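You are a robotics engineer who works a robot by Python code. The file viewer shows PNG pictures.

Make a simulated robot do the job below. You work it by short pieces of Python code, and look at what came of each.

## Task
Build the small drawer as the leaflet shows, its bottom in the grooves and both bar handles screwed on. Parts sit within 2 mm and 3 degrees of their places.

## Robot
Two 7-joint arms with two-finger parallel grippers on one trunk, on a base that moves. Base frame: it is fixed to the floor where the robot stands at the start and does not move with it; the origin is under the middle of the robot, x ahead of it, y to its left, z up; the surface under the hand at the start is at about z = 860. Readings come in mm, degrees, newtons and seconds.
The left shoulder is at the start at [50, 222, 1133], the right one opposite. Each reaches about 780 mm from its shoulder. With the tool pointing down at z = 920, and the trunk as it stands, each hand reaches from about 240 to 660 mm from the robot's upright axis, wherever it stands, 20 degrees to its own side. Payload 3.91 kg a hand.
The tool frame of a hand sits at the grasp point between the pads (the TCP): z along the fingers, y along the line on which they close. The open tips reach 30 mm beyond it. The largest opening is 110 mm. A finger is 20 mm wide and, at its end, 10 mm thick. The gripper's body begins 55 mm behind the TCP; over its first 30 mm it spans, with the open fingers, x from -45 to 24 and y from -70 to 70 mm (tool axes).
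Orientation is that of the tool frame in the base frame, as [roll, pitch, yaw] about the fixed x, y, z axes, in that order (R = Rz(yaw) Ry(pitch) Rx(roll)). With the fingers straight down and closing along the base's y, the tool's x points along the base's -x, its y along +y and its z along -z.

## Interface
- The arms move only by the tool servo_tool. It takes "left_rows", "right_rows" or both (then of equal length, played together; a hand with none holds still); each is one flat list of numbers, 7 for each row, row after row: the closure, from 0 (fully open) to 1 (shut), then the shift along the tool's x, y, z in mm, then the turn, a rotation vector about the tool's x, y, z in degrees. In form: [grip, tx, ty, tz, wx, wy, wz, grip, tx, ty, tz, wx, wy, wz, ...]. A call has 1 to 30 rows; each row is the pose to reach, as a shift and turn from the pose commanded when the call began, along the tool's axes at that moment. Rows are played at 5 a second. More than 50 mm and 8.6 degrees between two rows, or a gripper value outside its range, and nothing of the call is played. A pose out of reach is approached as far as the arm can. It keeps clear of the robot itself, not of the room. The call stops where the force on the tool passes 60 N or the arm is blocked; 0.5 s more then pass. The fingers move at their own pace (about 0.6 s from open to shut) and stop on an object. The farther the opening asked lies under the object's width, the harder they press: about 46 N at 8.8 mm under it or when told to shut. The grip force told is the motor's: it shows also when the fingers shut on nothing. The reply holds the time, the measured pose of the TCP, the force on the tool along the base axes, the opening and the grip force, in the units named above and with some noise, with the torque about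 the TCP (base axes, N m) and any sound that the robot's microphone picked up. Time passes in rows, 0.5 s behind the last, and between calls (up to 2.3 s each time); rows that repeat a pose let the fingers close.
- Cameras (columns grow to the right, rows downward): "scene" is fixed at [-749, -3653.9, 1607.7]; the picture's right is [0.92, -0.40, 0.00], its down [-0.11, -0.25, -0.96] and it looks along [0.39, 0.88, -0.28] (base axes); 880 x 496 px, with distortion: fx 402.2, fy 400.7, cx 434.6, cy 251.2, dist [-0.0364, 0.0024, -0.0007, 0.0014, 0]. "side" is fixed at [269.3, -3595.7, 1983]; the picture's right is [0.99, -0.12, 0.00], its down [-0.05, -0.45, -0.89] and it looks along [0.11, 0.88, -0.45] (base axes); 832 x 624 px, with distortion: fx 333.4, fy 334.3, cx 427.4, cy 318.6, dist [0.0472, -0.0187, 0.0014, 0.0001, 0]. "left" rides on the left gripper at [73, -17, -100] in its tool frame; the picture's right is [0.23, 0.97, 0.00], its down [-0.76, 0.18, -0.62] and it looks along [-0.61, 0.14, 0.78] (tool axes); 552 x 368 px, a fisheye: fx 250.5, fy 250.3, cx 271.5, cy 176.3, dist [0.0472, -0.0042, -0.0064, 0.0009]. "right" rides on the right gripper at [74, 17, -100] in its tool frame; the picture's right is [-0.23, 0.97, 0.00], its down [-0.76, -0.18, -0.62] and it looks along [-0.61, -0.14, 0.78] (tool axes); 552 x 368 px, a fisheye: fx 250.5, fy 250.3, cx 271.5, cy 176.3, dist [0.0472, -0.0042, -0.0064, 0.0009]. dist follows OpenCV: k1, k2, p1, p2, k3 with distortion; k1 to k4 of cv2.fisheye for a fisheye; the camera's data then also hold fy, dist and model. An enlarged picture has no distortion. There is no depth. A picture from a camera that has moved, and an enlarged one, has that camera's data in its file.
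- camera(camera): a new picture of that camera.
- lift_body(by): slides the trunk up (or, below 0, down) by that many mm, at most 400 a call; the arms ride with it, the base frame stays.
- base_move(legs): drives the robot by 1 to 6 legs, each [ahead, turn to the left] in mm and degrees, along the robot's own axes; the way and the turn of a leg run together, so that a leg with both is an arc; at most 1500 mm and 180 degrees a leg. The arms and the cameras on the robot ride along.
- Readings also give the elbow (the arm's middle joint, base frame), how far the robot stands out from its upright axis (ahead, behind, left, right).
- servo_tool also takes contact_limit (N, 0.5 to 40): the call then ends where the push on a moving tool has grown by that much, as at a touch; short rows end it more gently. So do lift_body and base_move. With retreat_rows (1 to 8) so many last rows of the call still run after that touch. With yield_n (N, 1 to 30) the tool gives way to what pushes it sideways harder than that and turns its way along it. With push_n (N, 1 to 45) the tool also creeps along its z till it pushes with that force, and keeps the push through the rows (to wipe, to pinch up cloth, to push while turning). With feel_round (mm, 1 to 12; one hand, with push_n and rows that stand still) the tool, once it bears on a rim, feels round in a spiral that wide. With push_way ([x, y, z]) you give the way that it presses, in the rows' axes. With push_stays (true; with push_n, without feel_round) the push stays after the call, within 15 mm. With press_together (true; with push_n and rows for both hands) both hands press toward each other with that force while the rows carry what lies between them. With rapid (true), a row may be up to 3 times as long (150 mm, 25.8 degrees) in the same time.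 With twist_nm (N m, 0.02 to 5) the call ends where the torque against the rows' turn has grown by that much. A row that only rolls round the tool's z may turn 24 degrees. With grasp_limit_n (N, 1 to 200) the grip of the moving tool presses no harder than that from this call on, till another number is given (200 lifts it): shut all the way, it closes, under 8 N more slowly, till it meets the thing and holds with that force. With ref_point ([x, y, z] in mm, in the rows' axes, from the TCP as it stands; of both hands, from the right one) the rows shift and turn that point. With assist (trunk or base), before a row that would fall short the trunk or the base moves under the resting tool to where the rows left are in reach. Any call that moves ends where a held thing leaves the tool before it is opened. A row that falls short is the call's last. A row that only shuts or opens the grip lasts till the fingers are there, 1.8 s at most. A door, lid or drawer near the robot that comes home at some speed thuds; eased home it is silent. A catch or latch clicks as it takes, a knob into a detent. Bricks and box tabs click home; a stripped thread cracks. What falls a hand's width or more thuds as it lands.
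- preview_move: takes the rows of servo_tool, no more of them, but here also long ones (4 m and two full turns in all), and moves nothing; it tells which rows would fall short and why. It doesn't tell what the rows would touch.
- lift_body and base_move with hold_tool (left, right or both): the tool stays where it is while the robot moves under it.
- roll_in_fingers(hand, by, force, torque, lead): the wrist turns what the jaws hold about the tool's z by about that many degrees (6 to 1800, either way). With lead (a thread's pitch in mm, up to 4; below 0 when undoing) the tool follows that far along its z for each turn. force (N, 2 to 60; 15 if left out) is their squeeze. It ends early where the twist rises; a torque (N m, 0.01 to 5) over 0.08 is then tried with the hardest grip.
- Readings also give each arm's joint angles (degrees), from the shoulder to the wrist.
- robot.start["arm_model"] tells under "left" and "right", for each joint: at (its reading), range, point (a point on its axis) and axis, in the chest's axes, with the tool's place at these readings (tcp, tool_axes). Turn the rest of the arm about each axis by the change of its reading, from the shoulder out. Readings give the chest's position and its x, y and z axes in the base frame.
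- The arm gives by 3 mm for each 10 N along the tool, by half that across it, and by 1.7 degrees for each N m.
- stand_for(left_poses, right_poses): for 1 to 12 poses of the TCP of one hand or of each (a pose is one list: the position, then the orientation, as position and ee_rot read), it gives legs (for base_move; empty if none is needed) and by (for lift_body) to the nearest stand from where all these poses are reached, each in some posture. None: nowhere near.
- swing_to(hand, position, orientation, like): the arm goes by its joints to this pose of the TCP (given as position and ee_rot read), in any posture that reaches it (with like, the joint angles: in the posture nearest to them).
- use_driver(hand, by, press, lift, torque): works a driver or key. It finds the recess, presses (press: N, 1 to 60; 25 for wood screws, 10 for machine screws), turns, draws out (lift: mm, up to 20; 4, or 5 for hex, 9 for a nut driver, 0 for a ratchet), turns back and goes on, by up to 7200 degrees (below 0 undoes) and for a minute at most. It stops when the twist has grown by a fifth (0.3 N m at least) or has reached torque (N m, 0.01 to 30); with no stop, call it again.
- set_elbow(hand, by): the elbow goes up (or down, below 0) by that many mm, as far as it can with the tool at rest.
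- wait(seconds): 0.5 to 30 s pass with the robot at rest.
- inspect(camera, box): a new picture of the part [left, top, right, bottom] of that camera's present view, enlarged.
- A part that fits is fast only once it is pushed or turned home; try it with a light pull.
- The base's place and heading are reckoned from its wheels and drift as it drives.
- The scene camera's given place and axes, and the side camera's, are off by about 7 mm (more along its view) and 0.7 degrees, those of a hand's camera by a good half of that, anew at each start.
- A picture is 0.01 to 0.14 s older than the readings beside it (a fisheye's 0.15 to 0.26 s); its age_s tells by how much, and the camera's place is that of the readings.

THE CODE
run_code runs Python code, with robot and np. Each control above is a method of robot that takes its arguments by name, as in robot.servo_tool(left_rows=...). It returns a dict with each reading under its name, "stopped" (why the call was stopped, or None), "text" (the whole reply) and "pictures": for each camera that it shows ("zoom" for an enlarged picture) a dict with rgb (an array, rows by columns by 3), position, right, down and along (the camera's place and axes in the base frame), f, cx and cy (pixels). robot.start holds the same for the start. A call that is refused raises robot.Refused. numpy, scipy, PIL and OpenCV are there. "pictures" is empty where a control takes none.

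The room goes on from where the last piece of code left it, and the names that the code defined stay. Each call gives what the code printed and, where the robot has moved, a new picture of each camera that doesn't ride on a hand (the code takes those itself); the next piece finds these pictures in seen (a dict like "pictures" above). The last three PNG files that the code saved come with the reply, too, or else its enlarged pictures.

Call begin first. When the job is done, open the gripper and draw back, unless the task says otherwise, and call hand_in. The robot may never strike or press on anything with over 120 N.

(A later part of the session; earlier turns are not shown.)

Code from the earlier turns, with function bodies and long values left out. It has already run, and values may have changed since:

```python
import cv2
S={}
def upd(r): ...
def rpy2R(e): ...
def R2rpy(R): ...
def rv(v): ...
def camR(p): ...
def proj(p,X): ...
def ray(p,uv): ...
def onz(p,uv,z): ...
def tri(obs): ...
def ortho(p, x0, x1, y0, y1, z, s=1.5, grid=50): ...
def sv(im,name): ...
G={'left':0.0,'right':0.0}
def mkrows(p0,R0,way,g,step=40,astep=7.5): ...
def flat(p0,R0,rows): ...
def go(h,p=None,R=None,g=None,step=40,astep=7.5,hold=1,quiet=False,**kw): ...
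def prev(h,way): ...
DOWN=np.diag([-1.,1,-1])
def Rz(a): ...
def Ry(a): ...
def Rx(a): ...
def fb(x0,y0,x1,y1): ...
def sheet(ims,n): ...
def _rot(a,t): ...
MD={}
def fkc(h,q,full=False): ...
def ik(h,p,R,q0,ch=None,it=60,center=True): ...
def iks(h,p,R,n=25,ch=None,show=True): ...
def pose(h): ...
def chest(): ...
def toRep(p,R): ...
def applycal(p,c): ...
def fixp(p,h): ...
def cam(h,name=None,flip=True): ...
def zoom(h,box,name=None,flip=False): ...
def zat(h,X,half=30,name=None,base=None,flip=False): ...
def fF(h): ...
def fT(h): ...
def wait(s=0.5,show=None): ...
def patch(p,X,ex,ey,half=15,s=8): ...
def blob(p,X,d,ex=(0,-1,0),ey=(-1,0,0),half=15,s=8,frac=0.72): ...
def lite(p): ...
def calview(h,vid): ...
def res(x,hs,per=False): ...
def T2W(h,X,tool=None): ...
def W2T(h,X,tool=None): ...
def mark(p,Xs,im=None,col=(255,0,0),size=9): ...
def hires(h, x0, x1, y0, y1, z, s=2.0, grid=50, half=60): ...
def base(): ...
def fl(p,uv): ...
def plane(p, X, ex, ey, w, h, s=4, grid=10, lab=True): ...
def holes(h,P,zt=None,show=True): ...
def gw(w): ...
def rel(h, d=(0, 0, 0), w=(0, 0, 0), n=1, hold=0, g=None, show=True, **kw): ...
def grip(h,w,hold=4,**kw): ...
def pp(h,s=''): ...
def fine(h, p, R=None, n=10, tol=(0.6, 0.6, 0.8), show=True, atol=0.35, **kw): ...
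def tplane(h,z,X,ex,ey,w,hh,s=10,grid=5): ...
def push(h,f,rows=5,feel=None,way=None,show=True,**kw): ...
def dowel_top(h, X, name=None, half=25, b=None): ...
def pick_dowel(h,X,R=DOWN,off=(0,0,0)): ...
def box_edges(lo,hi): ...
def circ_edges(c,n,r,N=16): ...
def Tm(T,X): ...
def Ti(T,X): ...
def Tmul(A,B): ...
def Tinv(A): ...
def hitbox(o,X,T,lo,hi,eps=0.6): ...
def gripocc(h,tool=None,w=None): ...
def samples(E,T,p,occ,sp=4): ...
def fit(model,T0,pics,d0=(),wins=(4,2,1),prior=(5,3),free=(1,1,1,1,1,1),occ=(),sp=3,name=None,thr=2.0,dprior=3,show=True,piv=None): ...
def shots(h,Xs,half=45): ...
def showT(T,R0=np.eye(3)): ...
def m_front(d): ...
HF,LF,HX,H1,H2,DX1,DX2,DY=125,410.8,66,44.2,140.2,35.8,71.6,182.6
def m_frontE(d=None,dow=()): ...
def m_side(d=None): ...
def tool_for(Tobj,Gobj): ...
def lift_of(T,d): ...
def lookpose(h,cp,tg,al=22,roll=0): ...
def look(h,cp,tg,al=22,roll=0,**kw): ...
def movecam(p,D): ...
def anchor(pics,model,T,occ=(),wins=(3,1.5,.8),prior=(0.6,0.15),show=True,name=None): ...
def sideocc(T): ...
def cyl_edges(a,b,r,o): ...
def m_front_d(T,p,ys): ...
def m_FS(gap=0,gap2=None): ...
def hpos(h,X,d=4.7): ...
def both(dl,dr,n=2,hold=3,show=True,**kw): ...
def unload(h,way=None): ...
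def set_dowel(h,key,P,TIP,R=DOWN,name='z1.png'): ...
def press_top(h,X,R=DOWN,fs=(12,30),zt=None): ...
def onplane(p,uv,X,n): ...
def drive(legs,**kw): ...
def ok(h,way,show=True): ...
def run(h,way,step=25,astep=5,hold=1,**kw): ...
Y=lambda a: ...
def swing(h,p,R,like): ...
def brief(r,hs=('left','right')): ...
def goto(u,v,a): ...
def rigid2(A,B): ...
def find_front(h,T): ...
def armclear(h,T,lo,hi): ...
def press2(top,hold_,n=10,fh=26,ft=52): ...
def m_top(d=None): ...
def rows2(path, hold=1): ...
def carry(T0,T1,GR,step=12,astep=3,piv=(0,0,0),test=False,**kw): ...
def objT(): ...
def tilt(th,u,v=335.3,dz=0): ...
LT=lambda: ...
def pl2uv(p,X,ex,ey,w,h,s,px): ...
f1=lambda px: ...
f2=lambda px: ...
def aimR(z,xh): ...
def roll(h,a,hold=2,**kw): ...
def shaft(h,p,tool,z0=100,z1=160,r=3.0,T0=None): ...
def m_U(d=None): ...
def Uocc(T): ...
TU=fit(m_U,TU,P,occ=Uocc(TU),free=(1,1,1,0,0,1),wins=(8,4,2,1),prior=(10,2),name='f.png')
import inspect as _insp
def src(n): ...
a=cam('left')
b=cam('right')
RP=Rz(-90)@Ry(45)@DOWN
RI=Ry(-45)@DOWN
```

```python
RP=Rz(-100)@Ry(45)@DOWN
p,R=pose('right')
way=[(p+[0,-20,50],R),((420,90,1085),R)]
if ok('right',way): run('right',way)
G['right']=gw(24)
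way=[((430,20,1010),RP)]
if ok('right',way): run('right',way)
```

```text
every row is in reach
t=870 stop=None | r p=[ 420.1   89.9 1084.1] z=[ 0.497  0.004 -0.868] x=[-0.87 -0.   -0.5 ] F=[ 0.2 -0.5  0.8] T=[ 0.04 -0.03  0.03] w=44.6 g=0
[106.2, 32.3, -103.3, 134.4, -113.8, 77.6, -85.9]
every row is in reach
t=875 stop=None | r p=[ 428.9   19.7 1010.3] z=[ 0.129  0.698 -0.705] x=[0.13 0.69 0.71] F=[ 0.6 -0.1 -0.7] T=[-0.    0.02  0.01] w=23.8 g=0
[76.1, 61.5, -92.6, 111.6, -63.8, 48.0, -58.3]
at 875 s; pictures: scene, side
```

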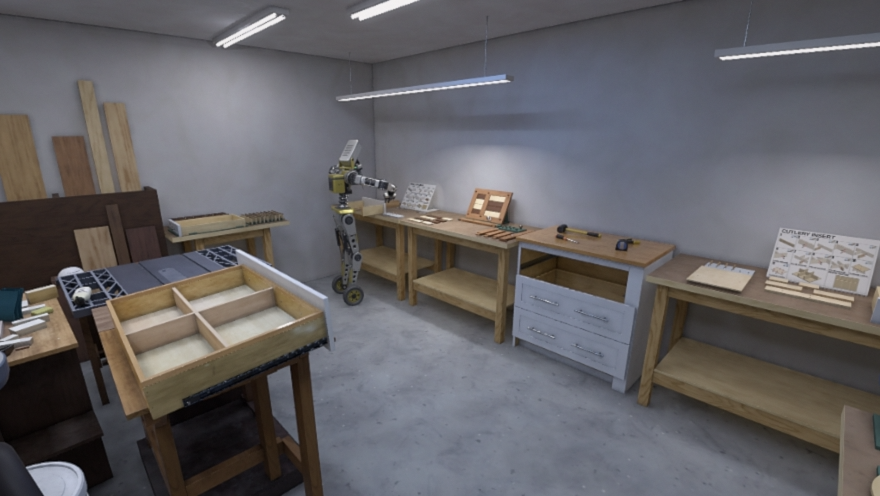

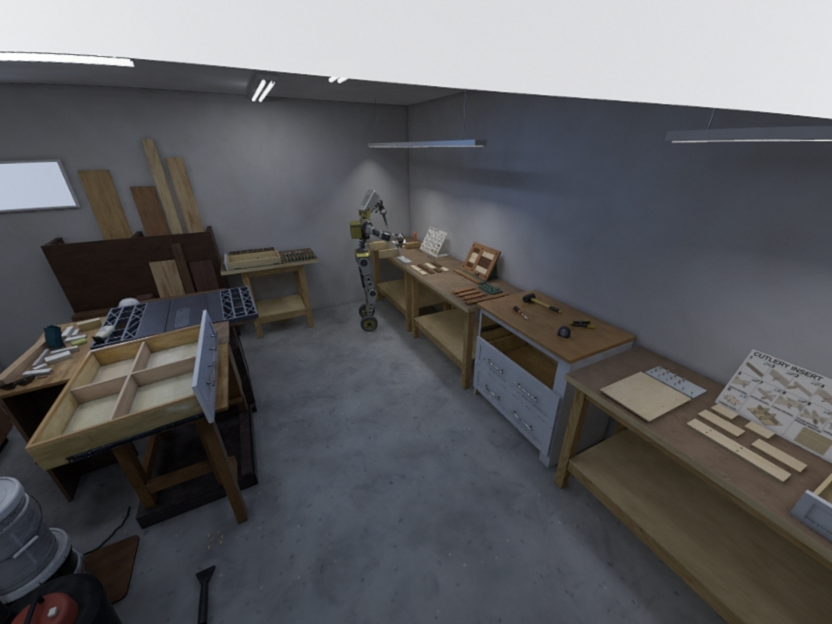

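```python
X0=np.array([434.,69,886])
go('right',(430,20,960),RP,hold=3)
b=cam('right'); SA=[zat('right',X0+[0,-40*i,0],28,base=b) for i in range(2)]
sv(np.hstack([b['rgb'],cv2.resize(SA[0]['rgb'],(368,368))]),'z1.png')
sv(np.hstack([plane(z,X0+[0,-40*i,0],(0,-1,0),(-1,0,0),30,30,16,5) for i,z in enumerate(SA)]),'z2.png')
```

```text
t=876 stop=None | r p=[430.2  20.5 961.7] z=[ 0.127  0.694 -0.708] x=[0.12 0.7  0.71] F=[-0.3 -1.2  0. ] T=[-0.    0.02 -0.01] w=23.8 g=0
at 876 s; pictures: scene, side, z1.png, z2.png
```

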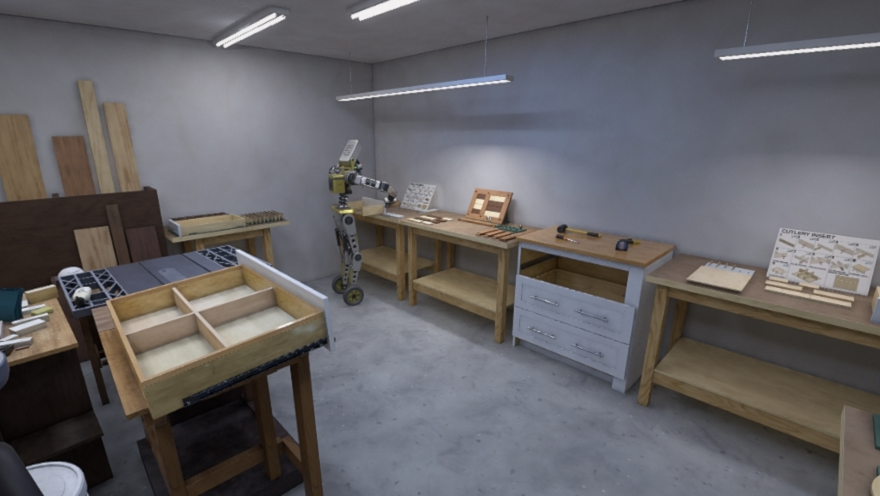

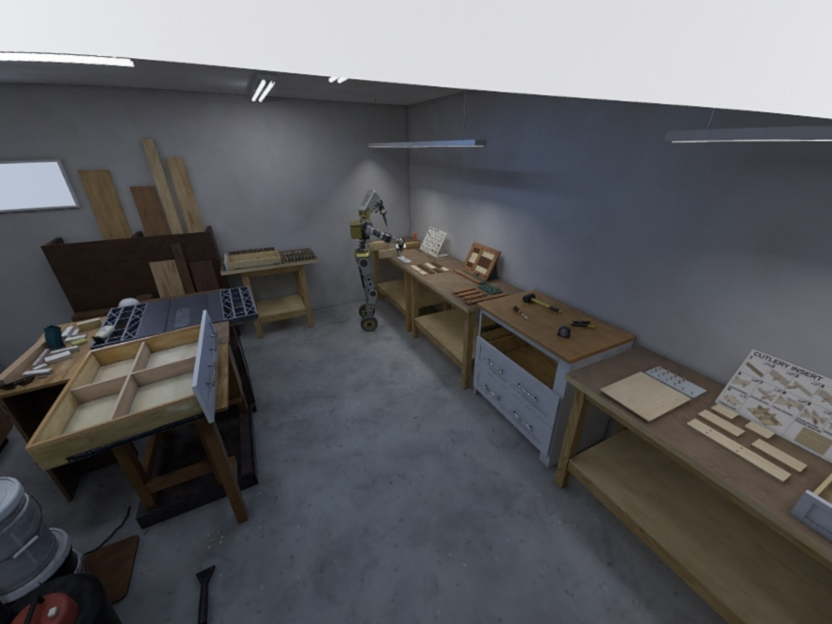

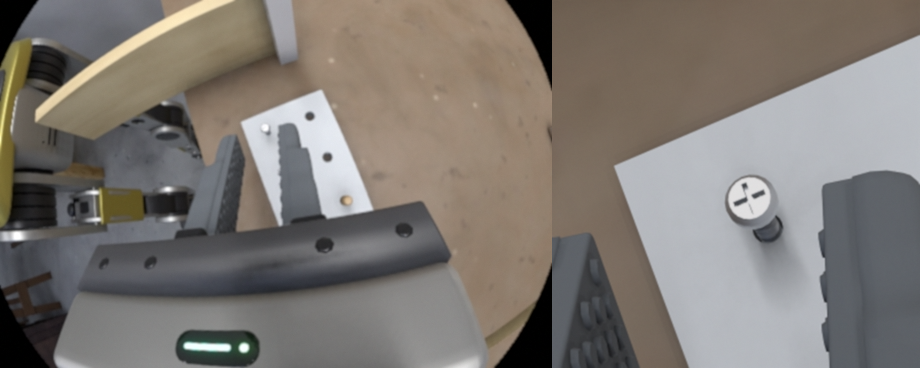

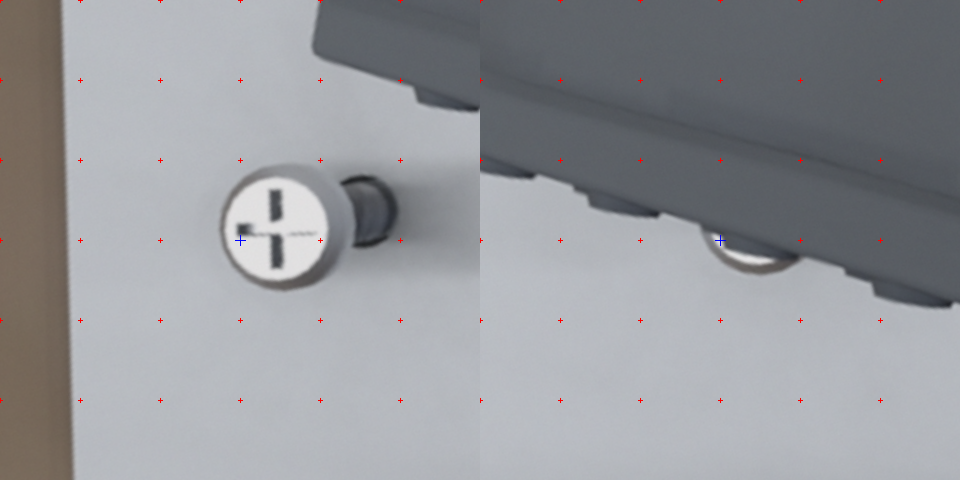

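```python
o1=pl2uv(SA[0],X0,(0,-1,0),(-1,0,0),30,30,16,(276,229)); h1=pl2uv(SA[0],X0,(0,-1,0),(-1,0,0),30,30,16,(362,211))
print(onz(*h1,869.5))
Rv=Rz(-100)@Ry(-10)@DOWN
way=[((432,40,1000),RP),((432,55,990),Rv),((432,55,945),Rv)]
if ok('right',way): run('right',way,hold=3)
b=cam('right'); SB=[zat('right',X0+[0,-40*i,-6],28,base=b) for i in range(4)]
sv(np.hstack([b['rgb'][::-1,::-1],cv2.resize(SB[0]['rgb'][::-1,::-1],(368,368))]),'z1.png')
sv(np.hstack([plane(z,np.array([434.7,66.8-40*i,880]),(-1,0,0),(0,0,-1),20,40,14,5) for i,z in enumerate(SB)]),'z2.png')
```

```text
[434.73  66.52 869.5 ]
every row is in reach
t=881 stop=None | r p=[428.9  55.  943.7] z=[-0.03  -0.168 -0.985] x=[ 0.17  0.97 -0.17] F=[-0.3  0.   0.1] T=[0.   0.01 0.02] w=23.8 g=0
[93.7, 22.8, -115.7, 105.7, -95.0, 75.4, -8.7]
at 881 s; pictures: scene, side, z1.png, z2.png
```

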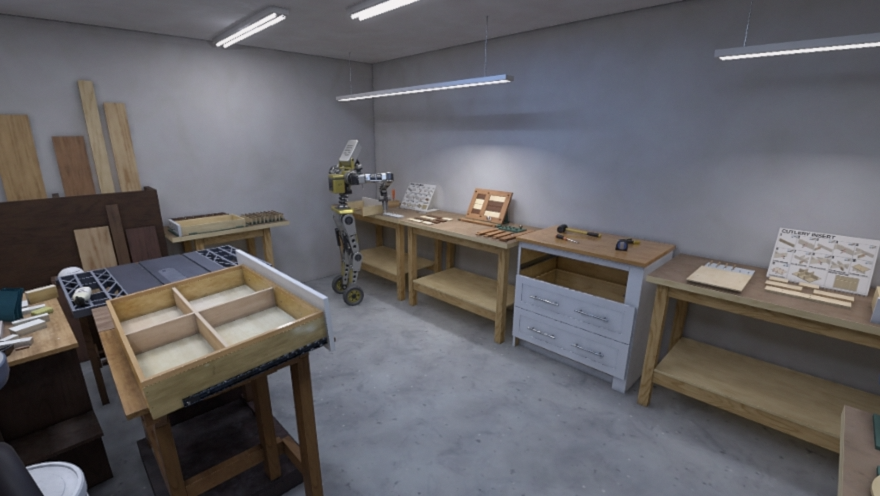

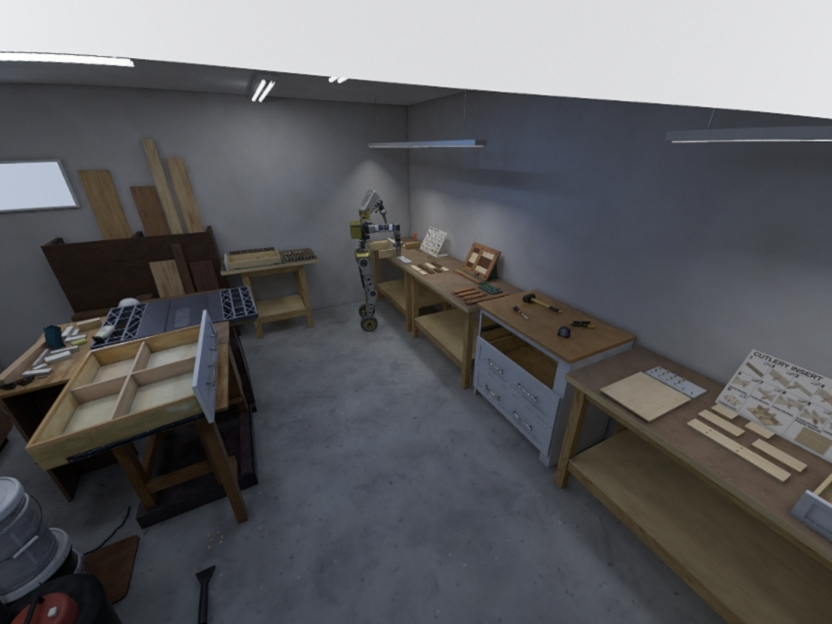

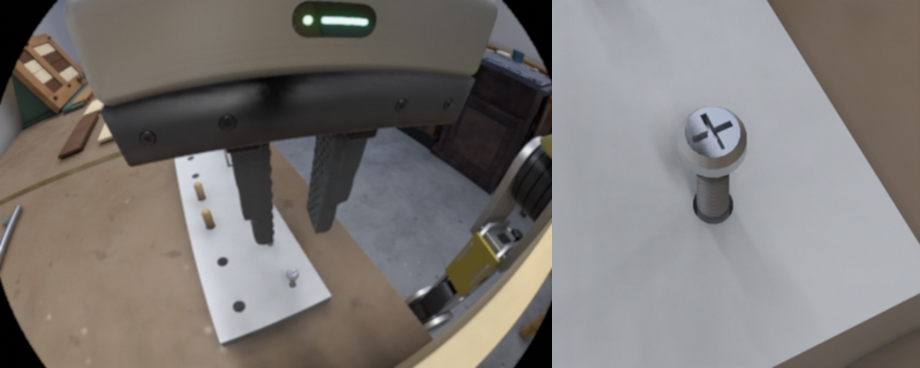

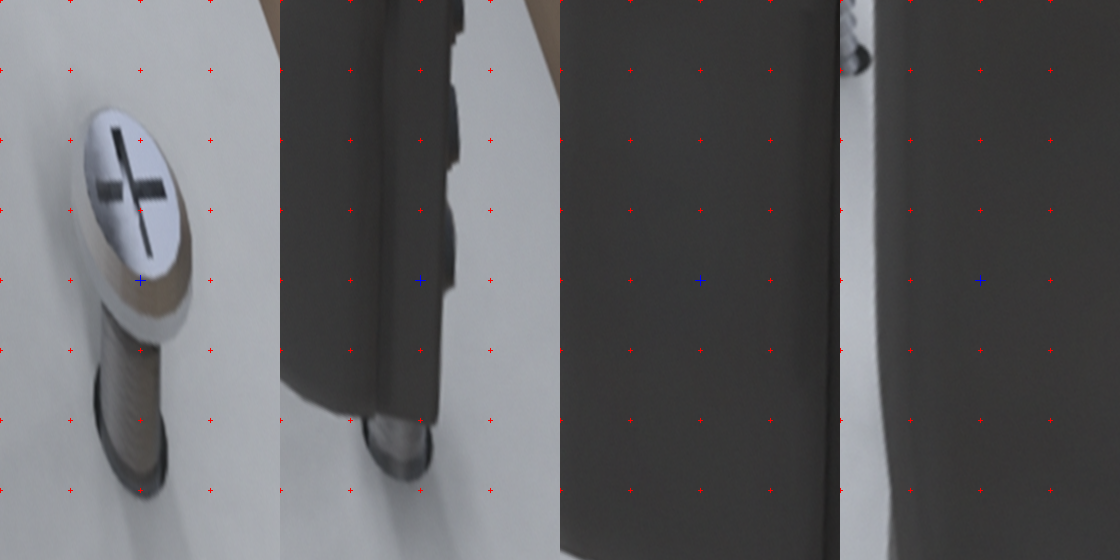

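```python
SC=[np.array([435.0,66.7-40*i,884.7]) for i in range(4)]
HD=np.array([-3,-1.5,25.5])
way=[((432,55,990),Rv),((432,40,1000),RP),(SC[0]-RP@HD+[0,0,25],RP)]
G['right']=gw(18)
if ok('right',way): run('right',way,hold=2)
fine('right',SC[0]-RP@HD+[0,0,10],RP,tol=(0.8,0.8,1.2))
z=zat('right',SC[0],28); 
sv(np.hstack([z['rgb'],cv2.resize(plane(z,SC[0]+[0,0,1.6],(0,-1,0),(-1,0,0),30,30,16,5),z['rgb'].shape[:2])]),'z1.png')
```

```text
every row is in reach
t=886 stop=None | r p=[433.9  49.7 928.7] z=[ 0.123  0.696 -0.707] x=[0.12 0.7  0.71] F=[-0.6 -1.2 -0.2] T=[-0.01  0.    0.05] w=17.6 g=0
[68.6, 52.7, -98.0, 104.7, -68.3, 38.3, -62.0]
tries 9 t=893 stop=None | r p=[433.2  51.  915.9] z=[ 0.127  0.693 -0.71 ] x=[0.12 0.7  0.7 ] F=[-0.1 -0.4  0.9] T=[ 0.01 -0.01 -0.01] w=17.6 g=0
at 893 s; pictures: scene, side, z1.png
```

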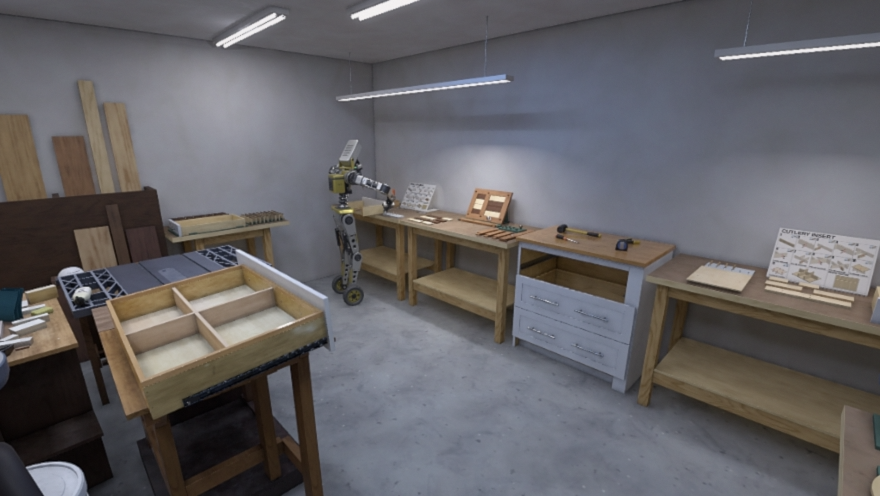

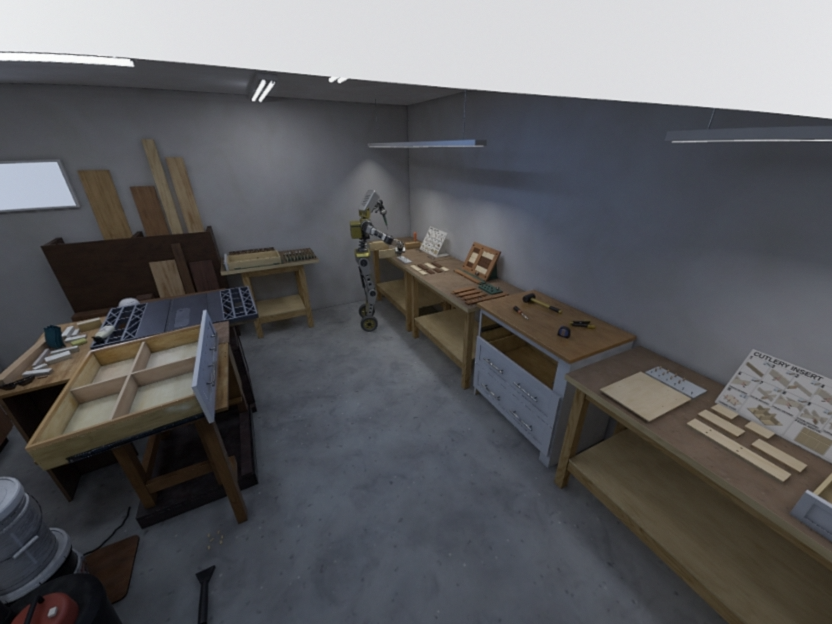

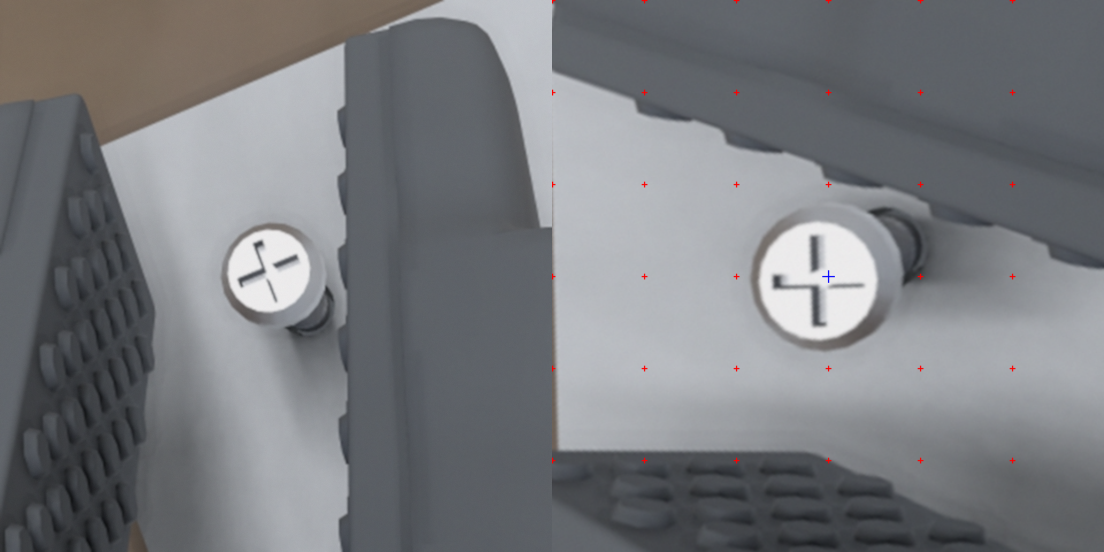

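```python
SC[0]+=[-0.3,0.5,0]
fine('right',SC[0]-RP@HD,RP,tol=(0.7,0.8,0.9),atol=0.6)
grip('right',0)
a=zat('right',SC[0],28)
rel('right',(0,0,16),n=4); rel('right',(0,0,40),n=3,hold=2)
z=zat('right',T2W('right',HD+[-7,0,7]),28)
sv(np.hstack([a['rgb'],z['rgb']]),'z1.png')
```

```text
tries 5 t=897 stop=None | r p=[434.   51.3 905.1] z=[ 0.121  0.694 -0.71 ] x=[0.12 0.7  0.7 ] F=[-0.   1.1 -0.6] T=[-0.01  0.    0.01] w=17.6 g=0
t=898 stop=None | r p=[434.5  51.3 905.2] z=[ 0.121  0.694 -0.71 ] x=[0.12 0.7  0.7 ] F=[0.  0.3 0. ] T=[ 0.02 -0.01  0.01] w=6.7 g=47
t=900 stop=None | r p=[433.2  51.7 920.2] z=[ 0.121  0.694 -0.71 ] x=[0.12 0.7  0.7 ] F=[-0.4 -0.1 -0.1] T=[ 0.01 -0.    0.01] w=6.7 g=46
t=901 stop=None | r p=[433.7  52.5 962. ] z=[ 0.121  0.694 -0.71 ] x=[0.12 0.7  0.7 ] F=[0.2 0.5 0. ] T=[ 0.01 -0.    0.  ] w=6.7 g=45
at 901 s; pictures: scene, side, z1.png
```

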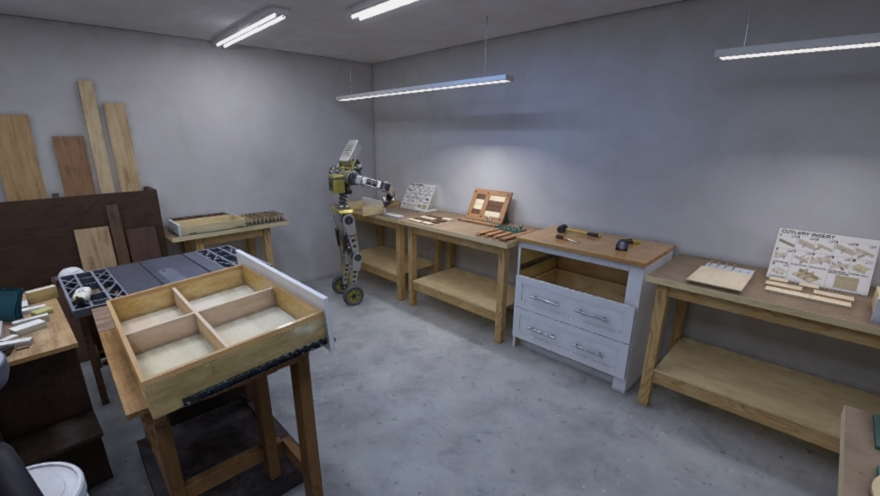

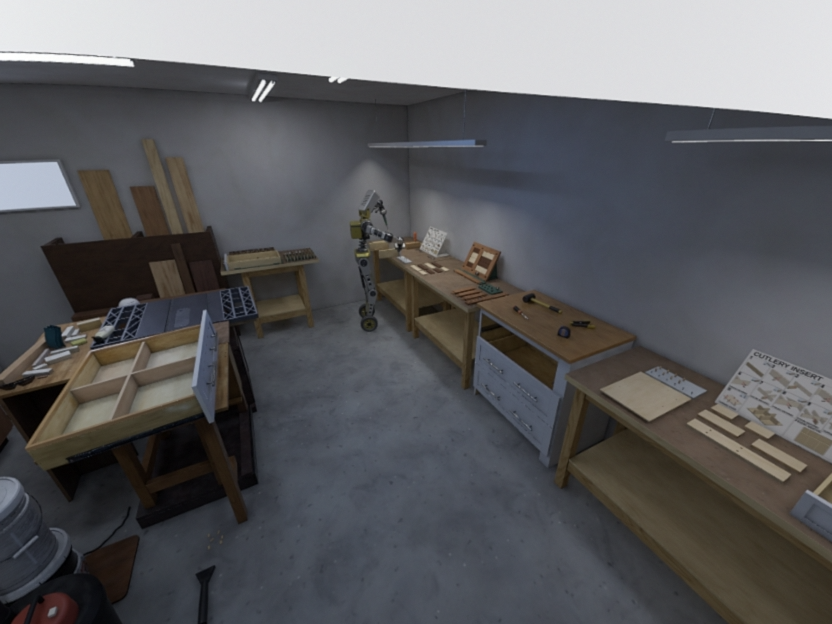

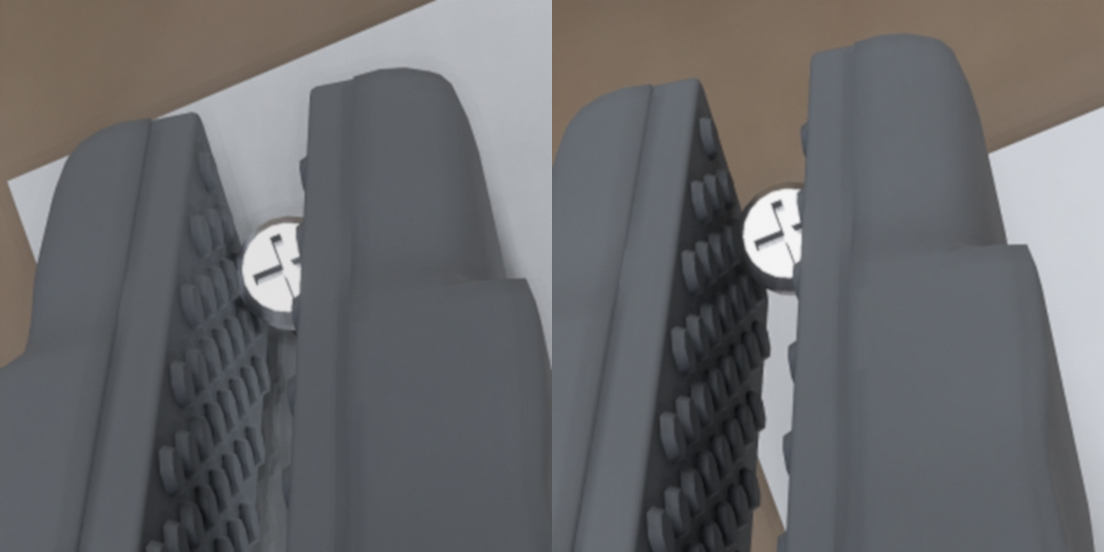

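```python
RI=Rz(-0.96)@Ry(-45)@DOWN
way=[((434,52,1060),RP),((440,120,1080),Rz(-50)@DOWN),((450,220,1090),Ry(-25)@DOWN),((450,310,1100),RI)]
if ok('right',way): run('right',way,hold=2)
```

```text
every row is in reach
t=910 stop=None | r p=[ 450.   310.4 1098.8] z=[ 0.709 -0.015 -0.705] x=[-0.7   0.01 -0.71] F=[-0.5 -0.5 -0.4] T=[-0.02  0.02  0.01] w=6.7 g=46
[112.3, -16.5, -103.0, 104.0, -116.5, 82.9, -64.6]
at 910 s; pictures: scene, side
```

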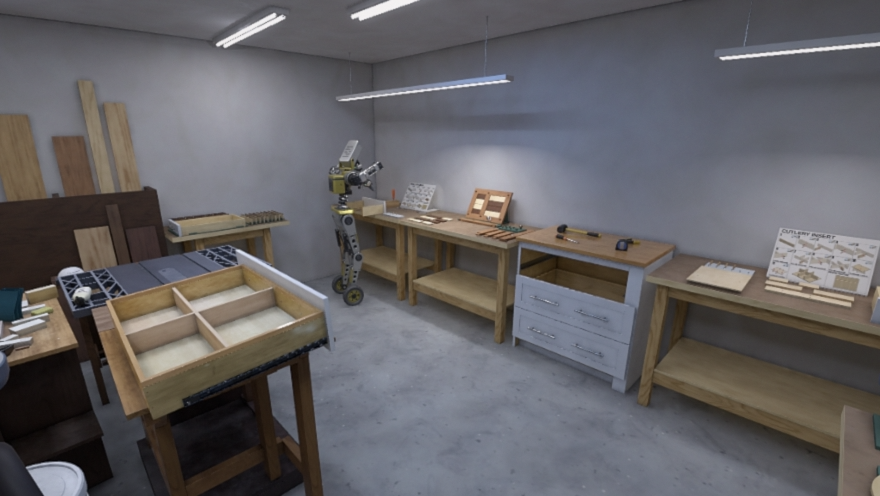

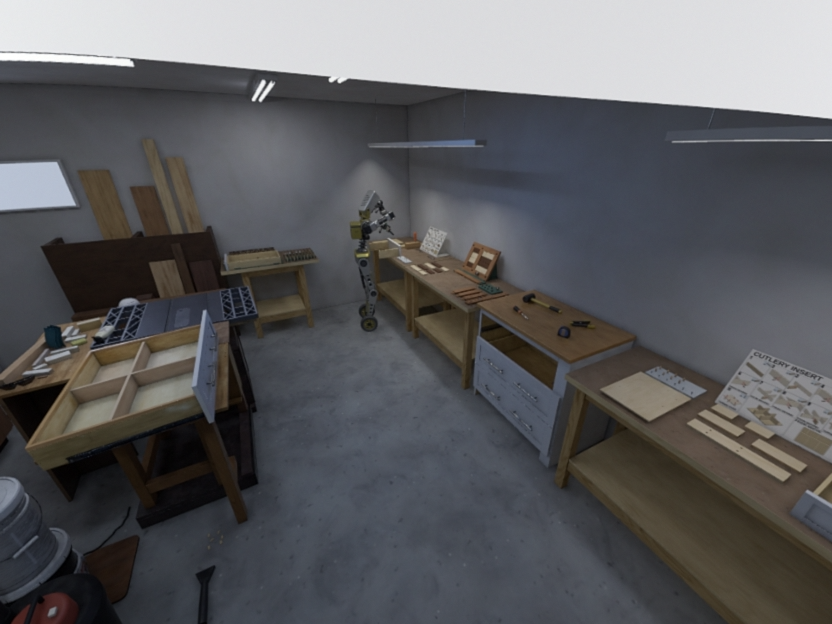

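```python
AX=np.array([-0.70,0,0.714]); AX/=np.linalg.norm(AX)
def see_screw(name='z1.png'):
    b=cam('left'); X=T2W('right',HD+AX*12); z=zat('left',X,26,base=b); z['tool']=pose('right')
    up=np.array([-AX[2],0,AX[0]])
    im=tplane('right',z,HD+AX*12,AX,-up,60,40,14,5)
    sv(im,name); sv(np.hstack([b['rgb'][::-1,::-1],cv2.resize(z['rgb'][::-1,::-1],(368,368))]),'z2.png'); return z
z=see_screw()
```

```text
at 910 s; pictures: z1.png, z2.png
```

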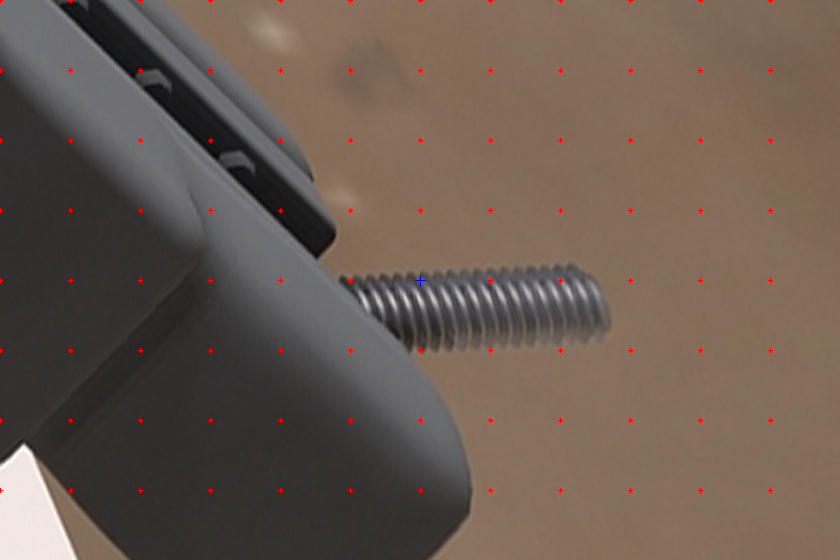

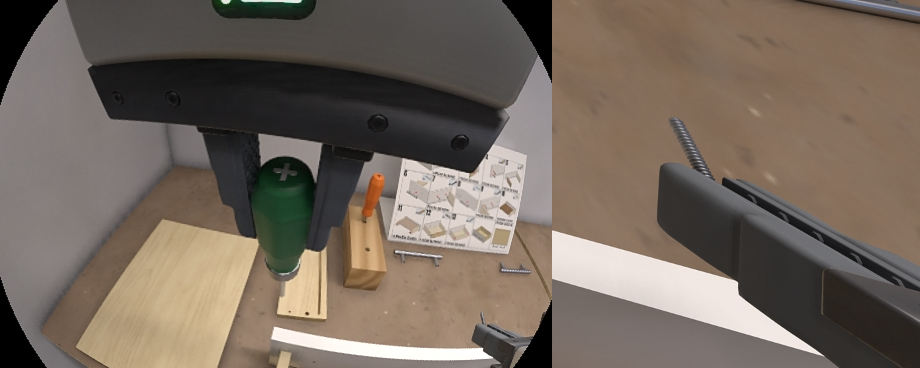

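```python
up=np.array([-AX[2],0,AX[0]]); print(RI@up)
```

```text
[ 0.01 -0.    1.  ]
at 910 s; pictures: none, as the robot has not moved
```

```python
def hole(y,z=0): return Tm(TU,(HX,y,z))
AXs=AX+0.05*up; AXs/=np.linalg.norm(AXs); TIPs=HD+AXs*26.3
def Rins(AXs):
    n=-TU[1][:,2]; a=np.degrees(np.arctan2(-AXs[0],AXs[2]))
    return Rz(np.degrees(np.arctan2(n[1],n[0])))@Ry(-(90-a))@DOWN
RI=Rins(AXs); N=-TU[1][:,2]; print(RI@AXs,N)
Hh=hole(-H1)
way=[(Hh-RI@TIPs-N*25+[0,0,80],RI),(Hh-RI@TIPs-N*20+[0,0,16],RI)]
if ok('right',way): run('right',way,hold=3)
def face(p,X,w=40,h=40,s=14,grid=5): return plane(p,X,-TU[1][:,1],(0,0,-1),w,h,s,grid)
a=zat('right',Hh,30); b=zat('left',Hh,26)
sv(np.hstack([face(a,Hh),face(b,Hh)]),'z1.png'); sv(np.hstack([a['rgb'][::-1,::-1],b['rgb'][::-1,::-1]]),'z2.png')
```

```text
[ 1.   -0.02 -0.  ] [ 1.   -0.02 -0.  ]
every row is in reach
t=913 stop=None | r p=[409.4 294.5 957.8] z=[ 0.679 -0.011 -0.734] x=[-0.73  0.01 -0.68] F=[ 0.5 -0.6 -0.1] T=[-0.02 -0.02  0.  ] w=6.7 g=46
[88.9, -18.5, -116.5, 106.0, -136.7, 87.6, -55.0]
at 913 s; pictures: scene, side, z1.png, z2.png
```

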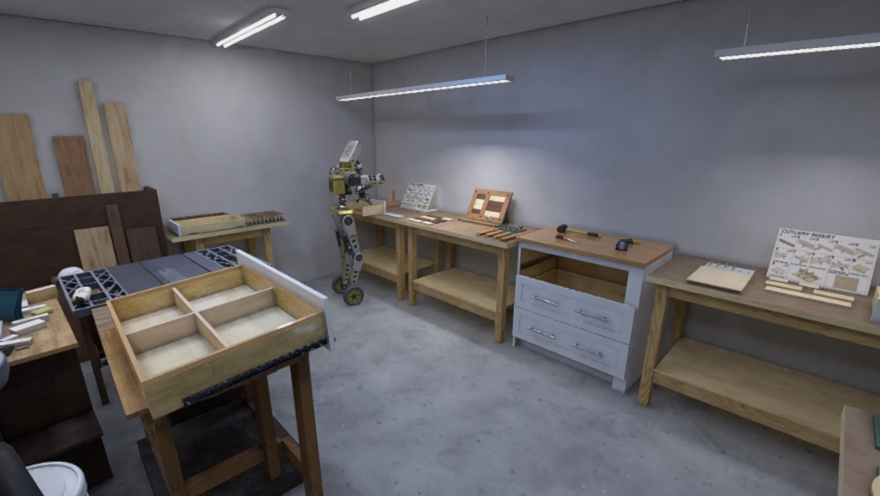

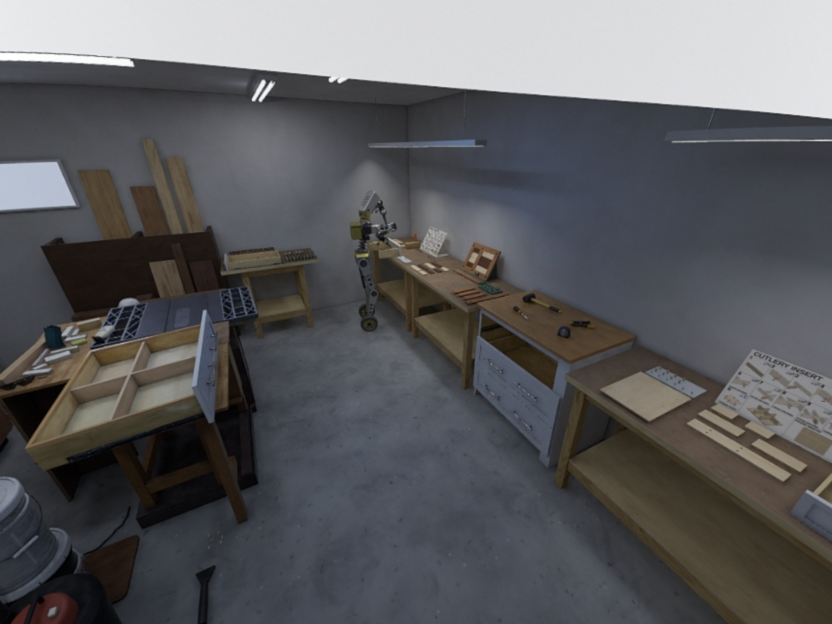

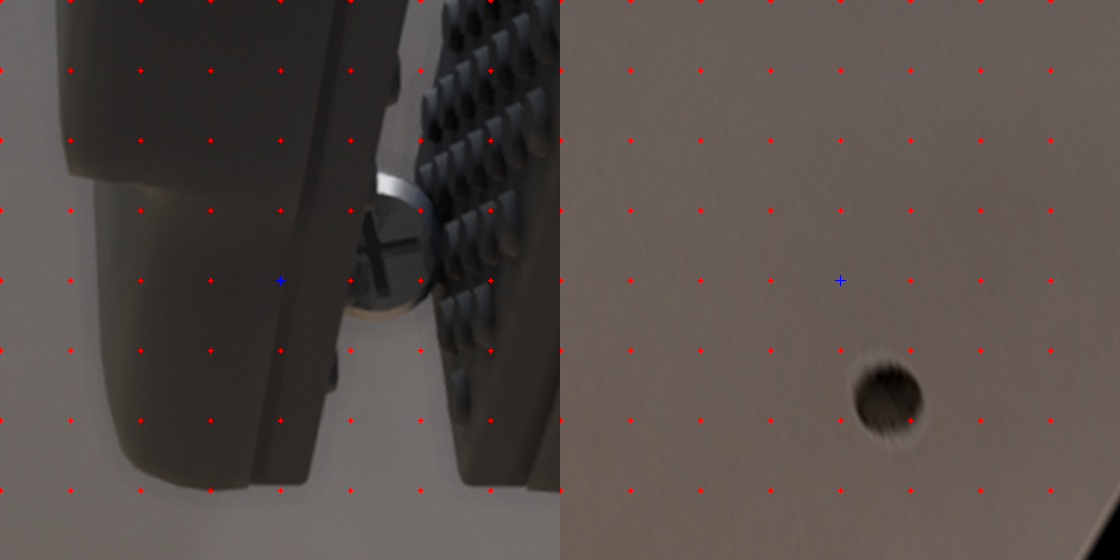

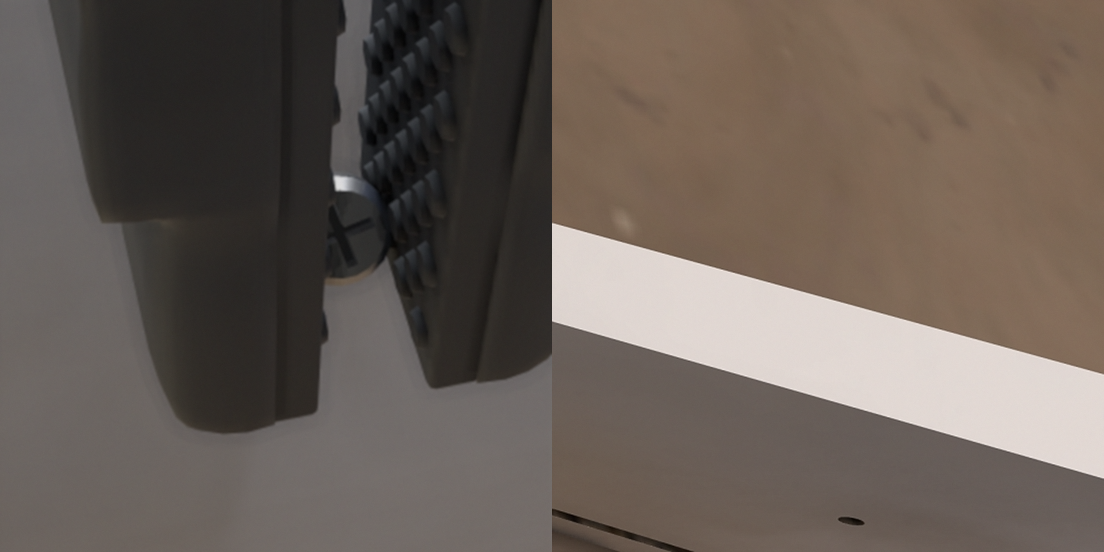

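```python
way=[((455,485,1180),Ry(8)@DOWN)]
if ok('left',way): run('left',way,hold=2)
go('right',Hh-RI@TIPs-N*12+[0,0,34],RI,hold=3)
a=zat('right',Hh,30); b=zat('left',Hh+[-8,0,10],26)
Y_,dd,_=blob(a,Hh,4.7,-TU[1][:,1],(0,0,-1),half=8); print(Y_,dd,Y_-Hh if Y_ is not None else None)
sv(np.hstack([face(a,Hh),face(b,Hh)]),'z1.png'); sv(np.hstack([a['rgb'][::-1,::-1],b['rgb'][::-1,::-1]]),'z2.png')
```

```text
every row is in reach
t=915 stop=None | l p=[ 455.7  485.  1182.7] z=[-0.137 -0.002 -0.991] x=[-0.99 -0.    0.14] F=[ 0.6  1.2 -0.6] T=[-0.02 -0.05  0.  ] w=26.8 g=46
[130.6, 75.6, -108.5, 116.6, 115.1, -108.8, 55.7]
t=916 stop=None | r p=[413.2 298.1 975.8] z=[ 0.679 -0.011 -0.734] x=[-0.73  0.01 -0.68] F=[-0.5 -0.   0.1] T=[ 0.01  0.01 -0.01] w=6.7 g=45
[471.19 296.27 926.58] 4.712967403373659 [0.04 2.35 1.48]
at 916 s; pictures: scene, side, z1.png, z2.png
```

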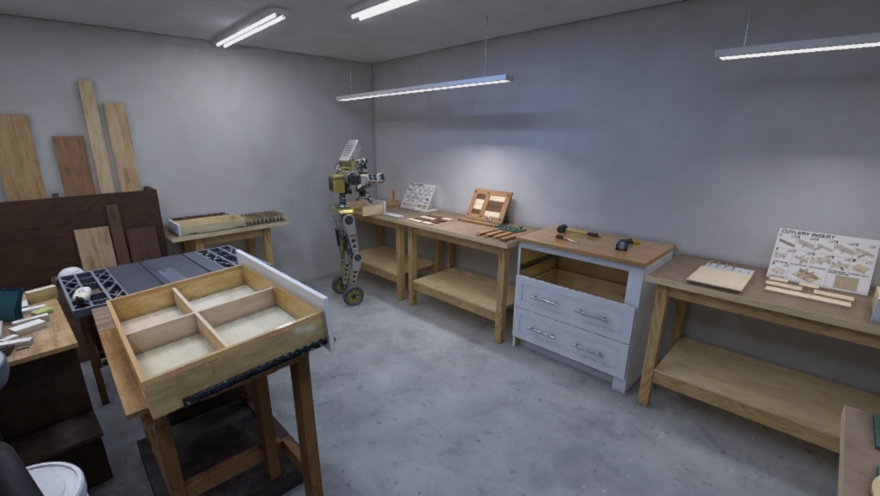

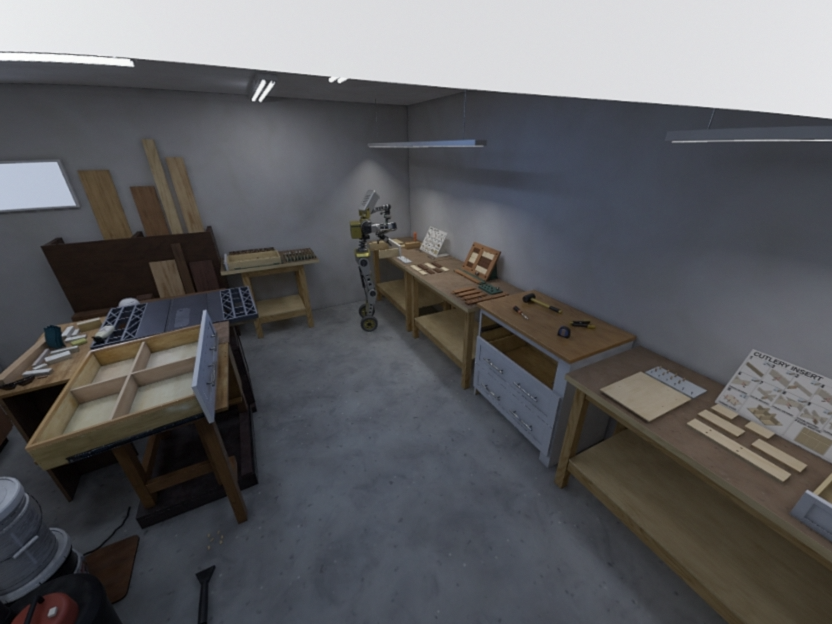

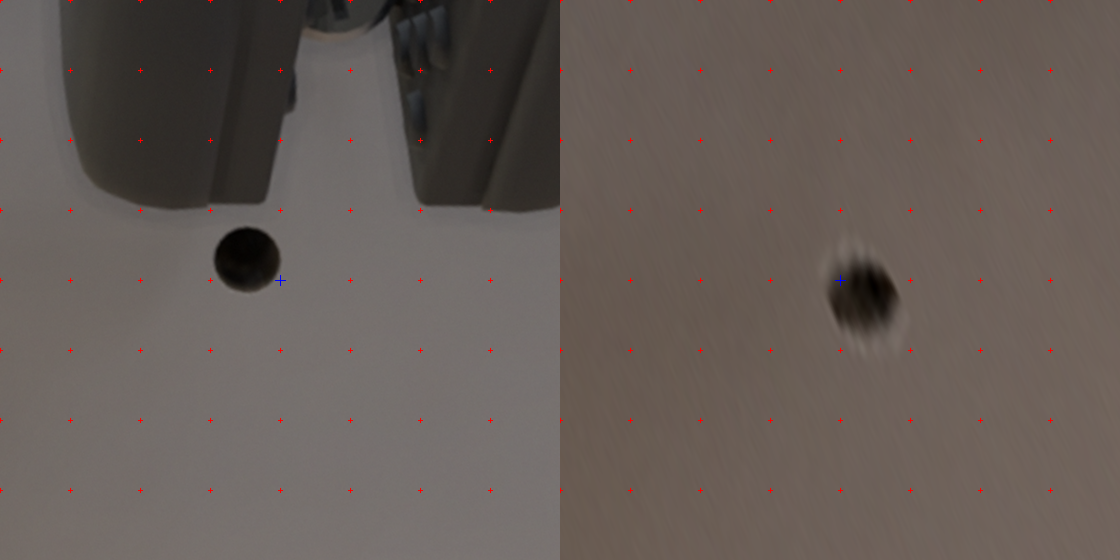

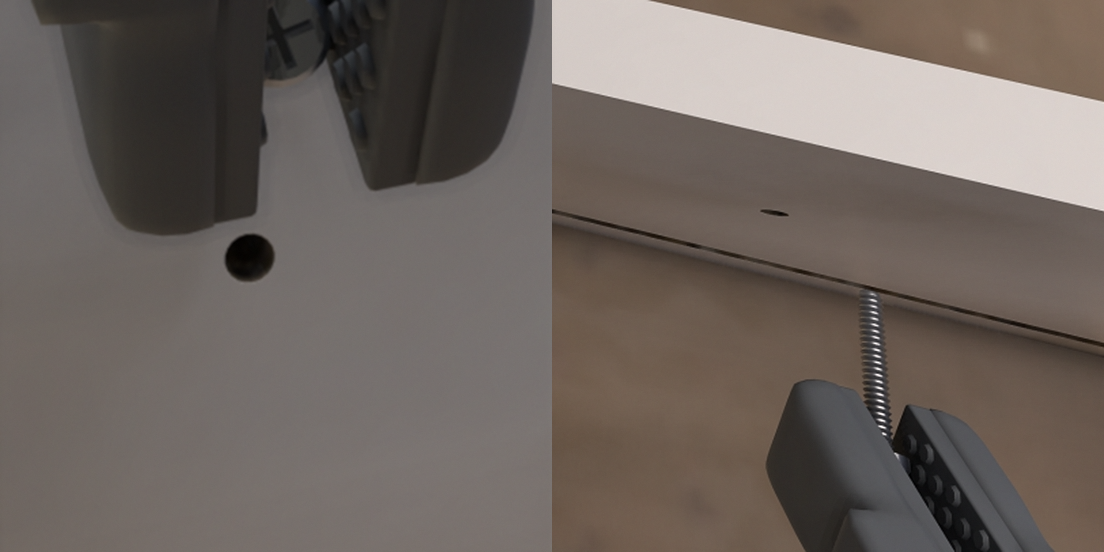

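```python
HR_=Y_.copy()
def headpic():
    ups=np.array([-AXs[2],0,AXs[0]]); z=zat('right',T2W('right',HD),24); z['tool']=pose('right')
    return tplane('right',z,HD-1.55*AXs,(0,-1,0),-ups,16,16,35,2)
im=headpic()
fine('right',HR_-RI@TIPs-N*3,RI,tol=(1.2,0.6,0.6),atol=0.6)
b=zat('left',Hh+[-8,0,0],22)
sv(np.hstack([im,plane(b,Hh,-TU[1][:,1],-N,40,40,14,5)]),'z1.png')
```

```text
tries 5 t=921 stop=None | r p=[422.3 298.1 942.8] z=[ 0.679 -0.011 -0.734] x=[-0.73  0.01 -0.68] F=[0.2 0.2 0.3] T=[ 0.01  0.01 -0.03] w=6.7 g=47
at 921 s; pictures: scene, side, z1.png
```

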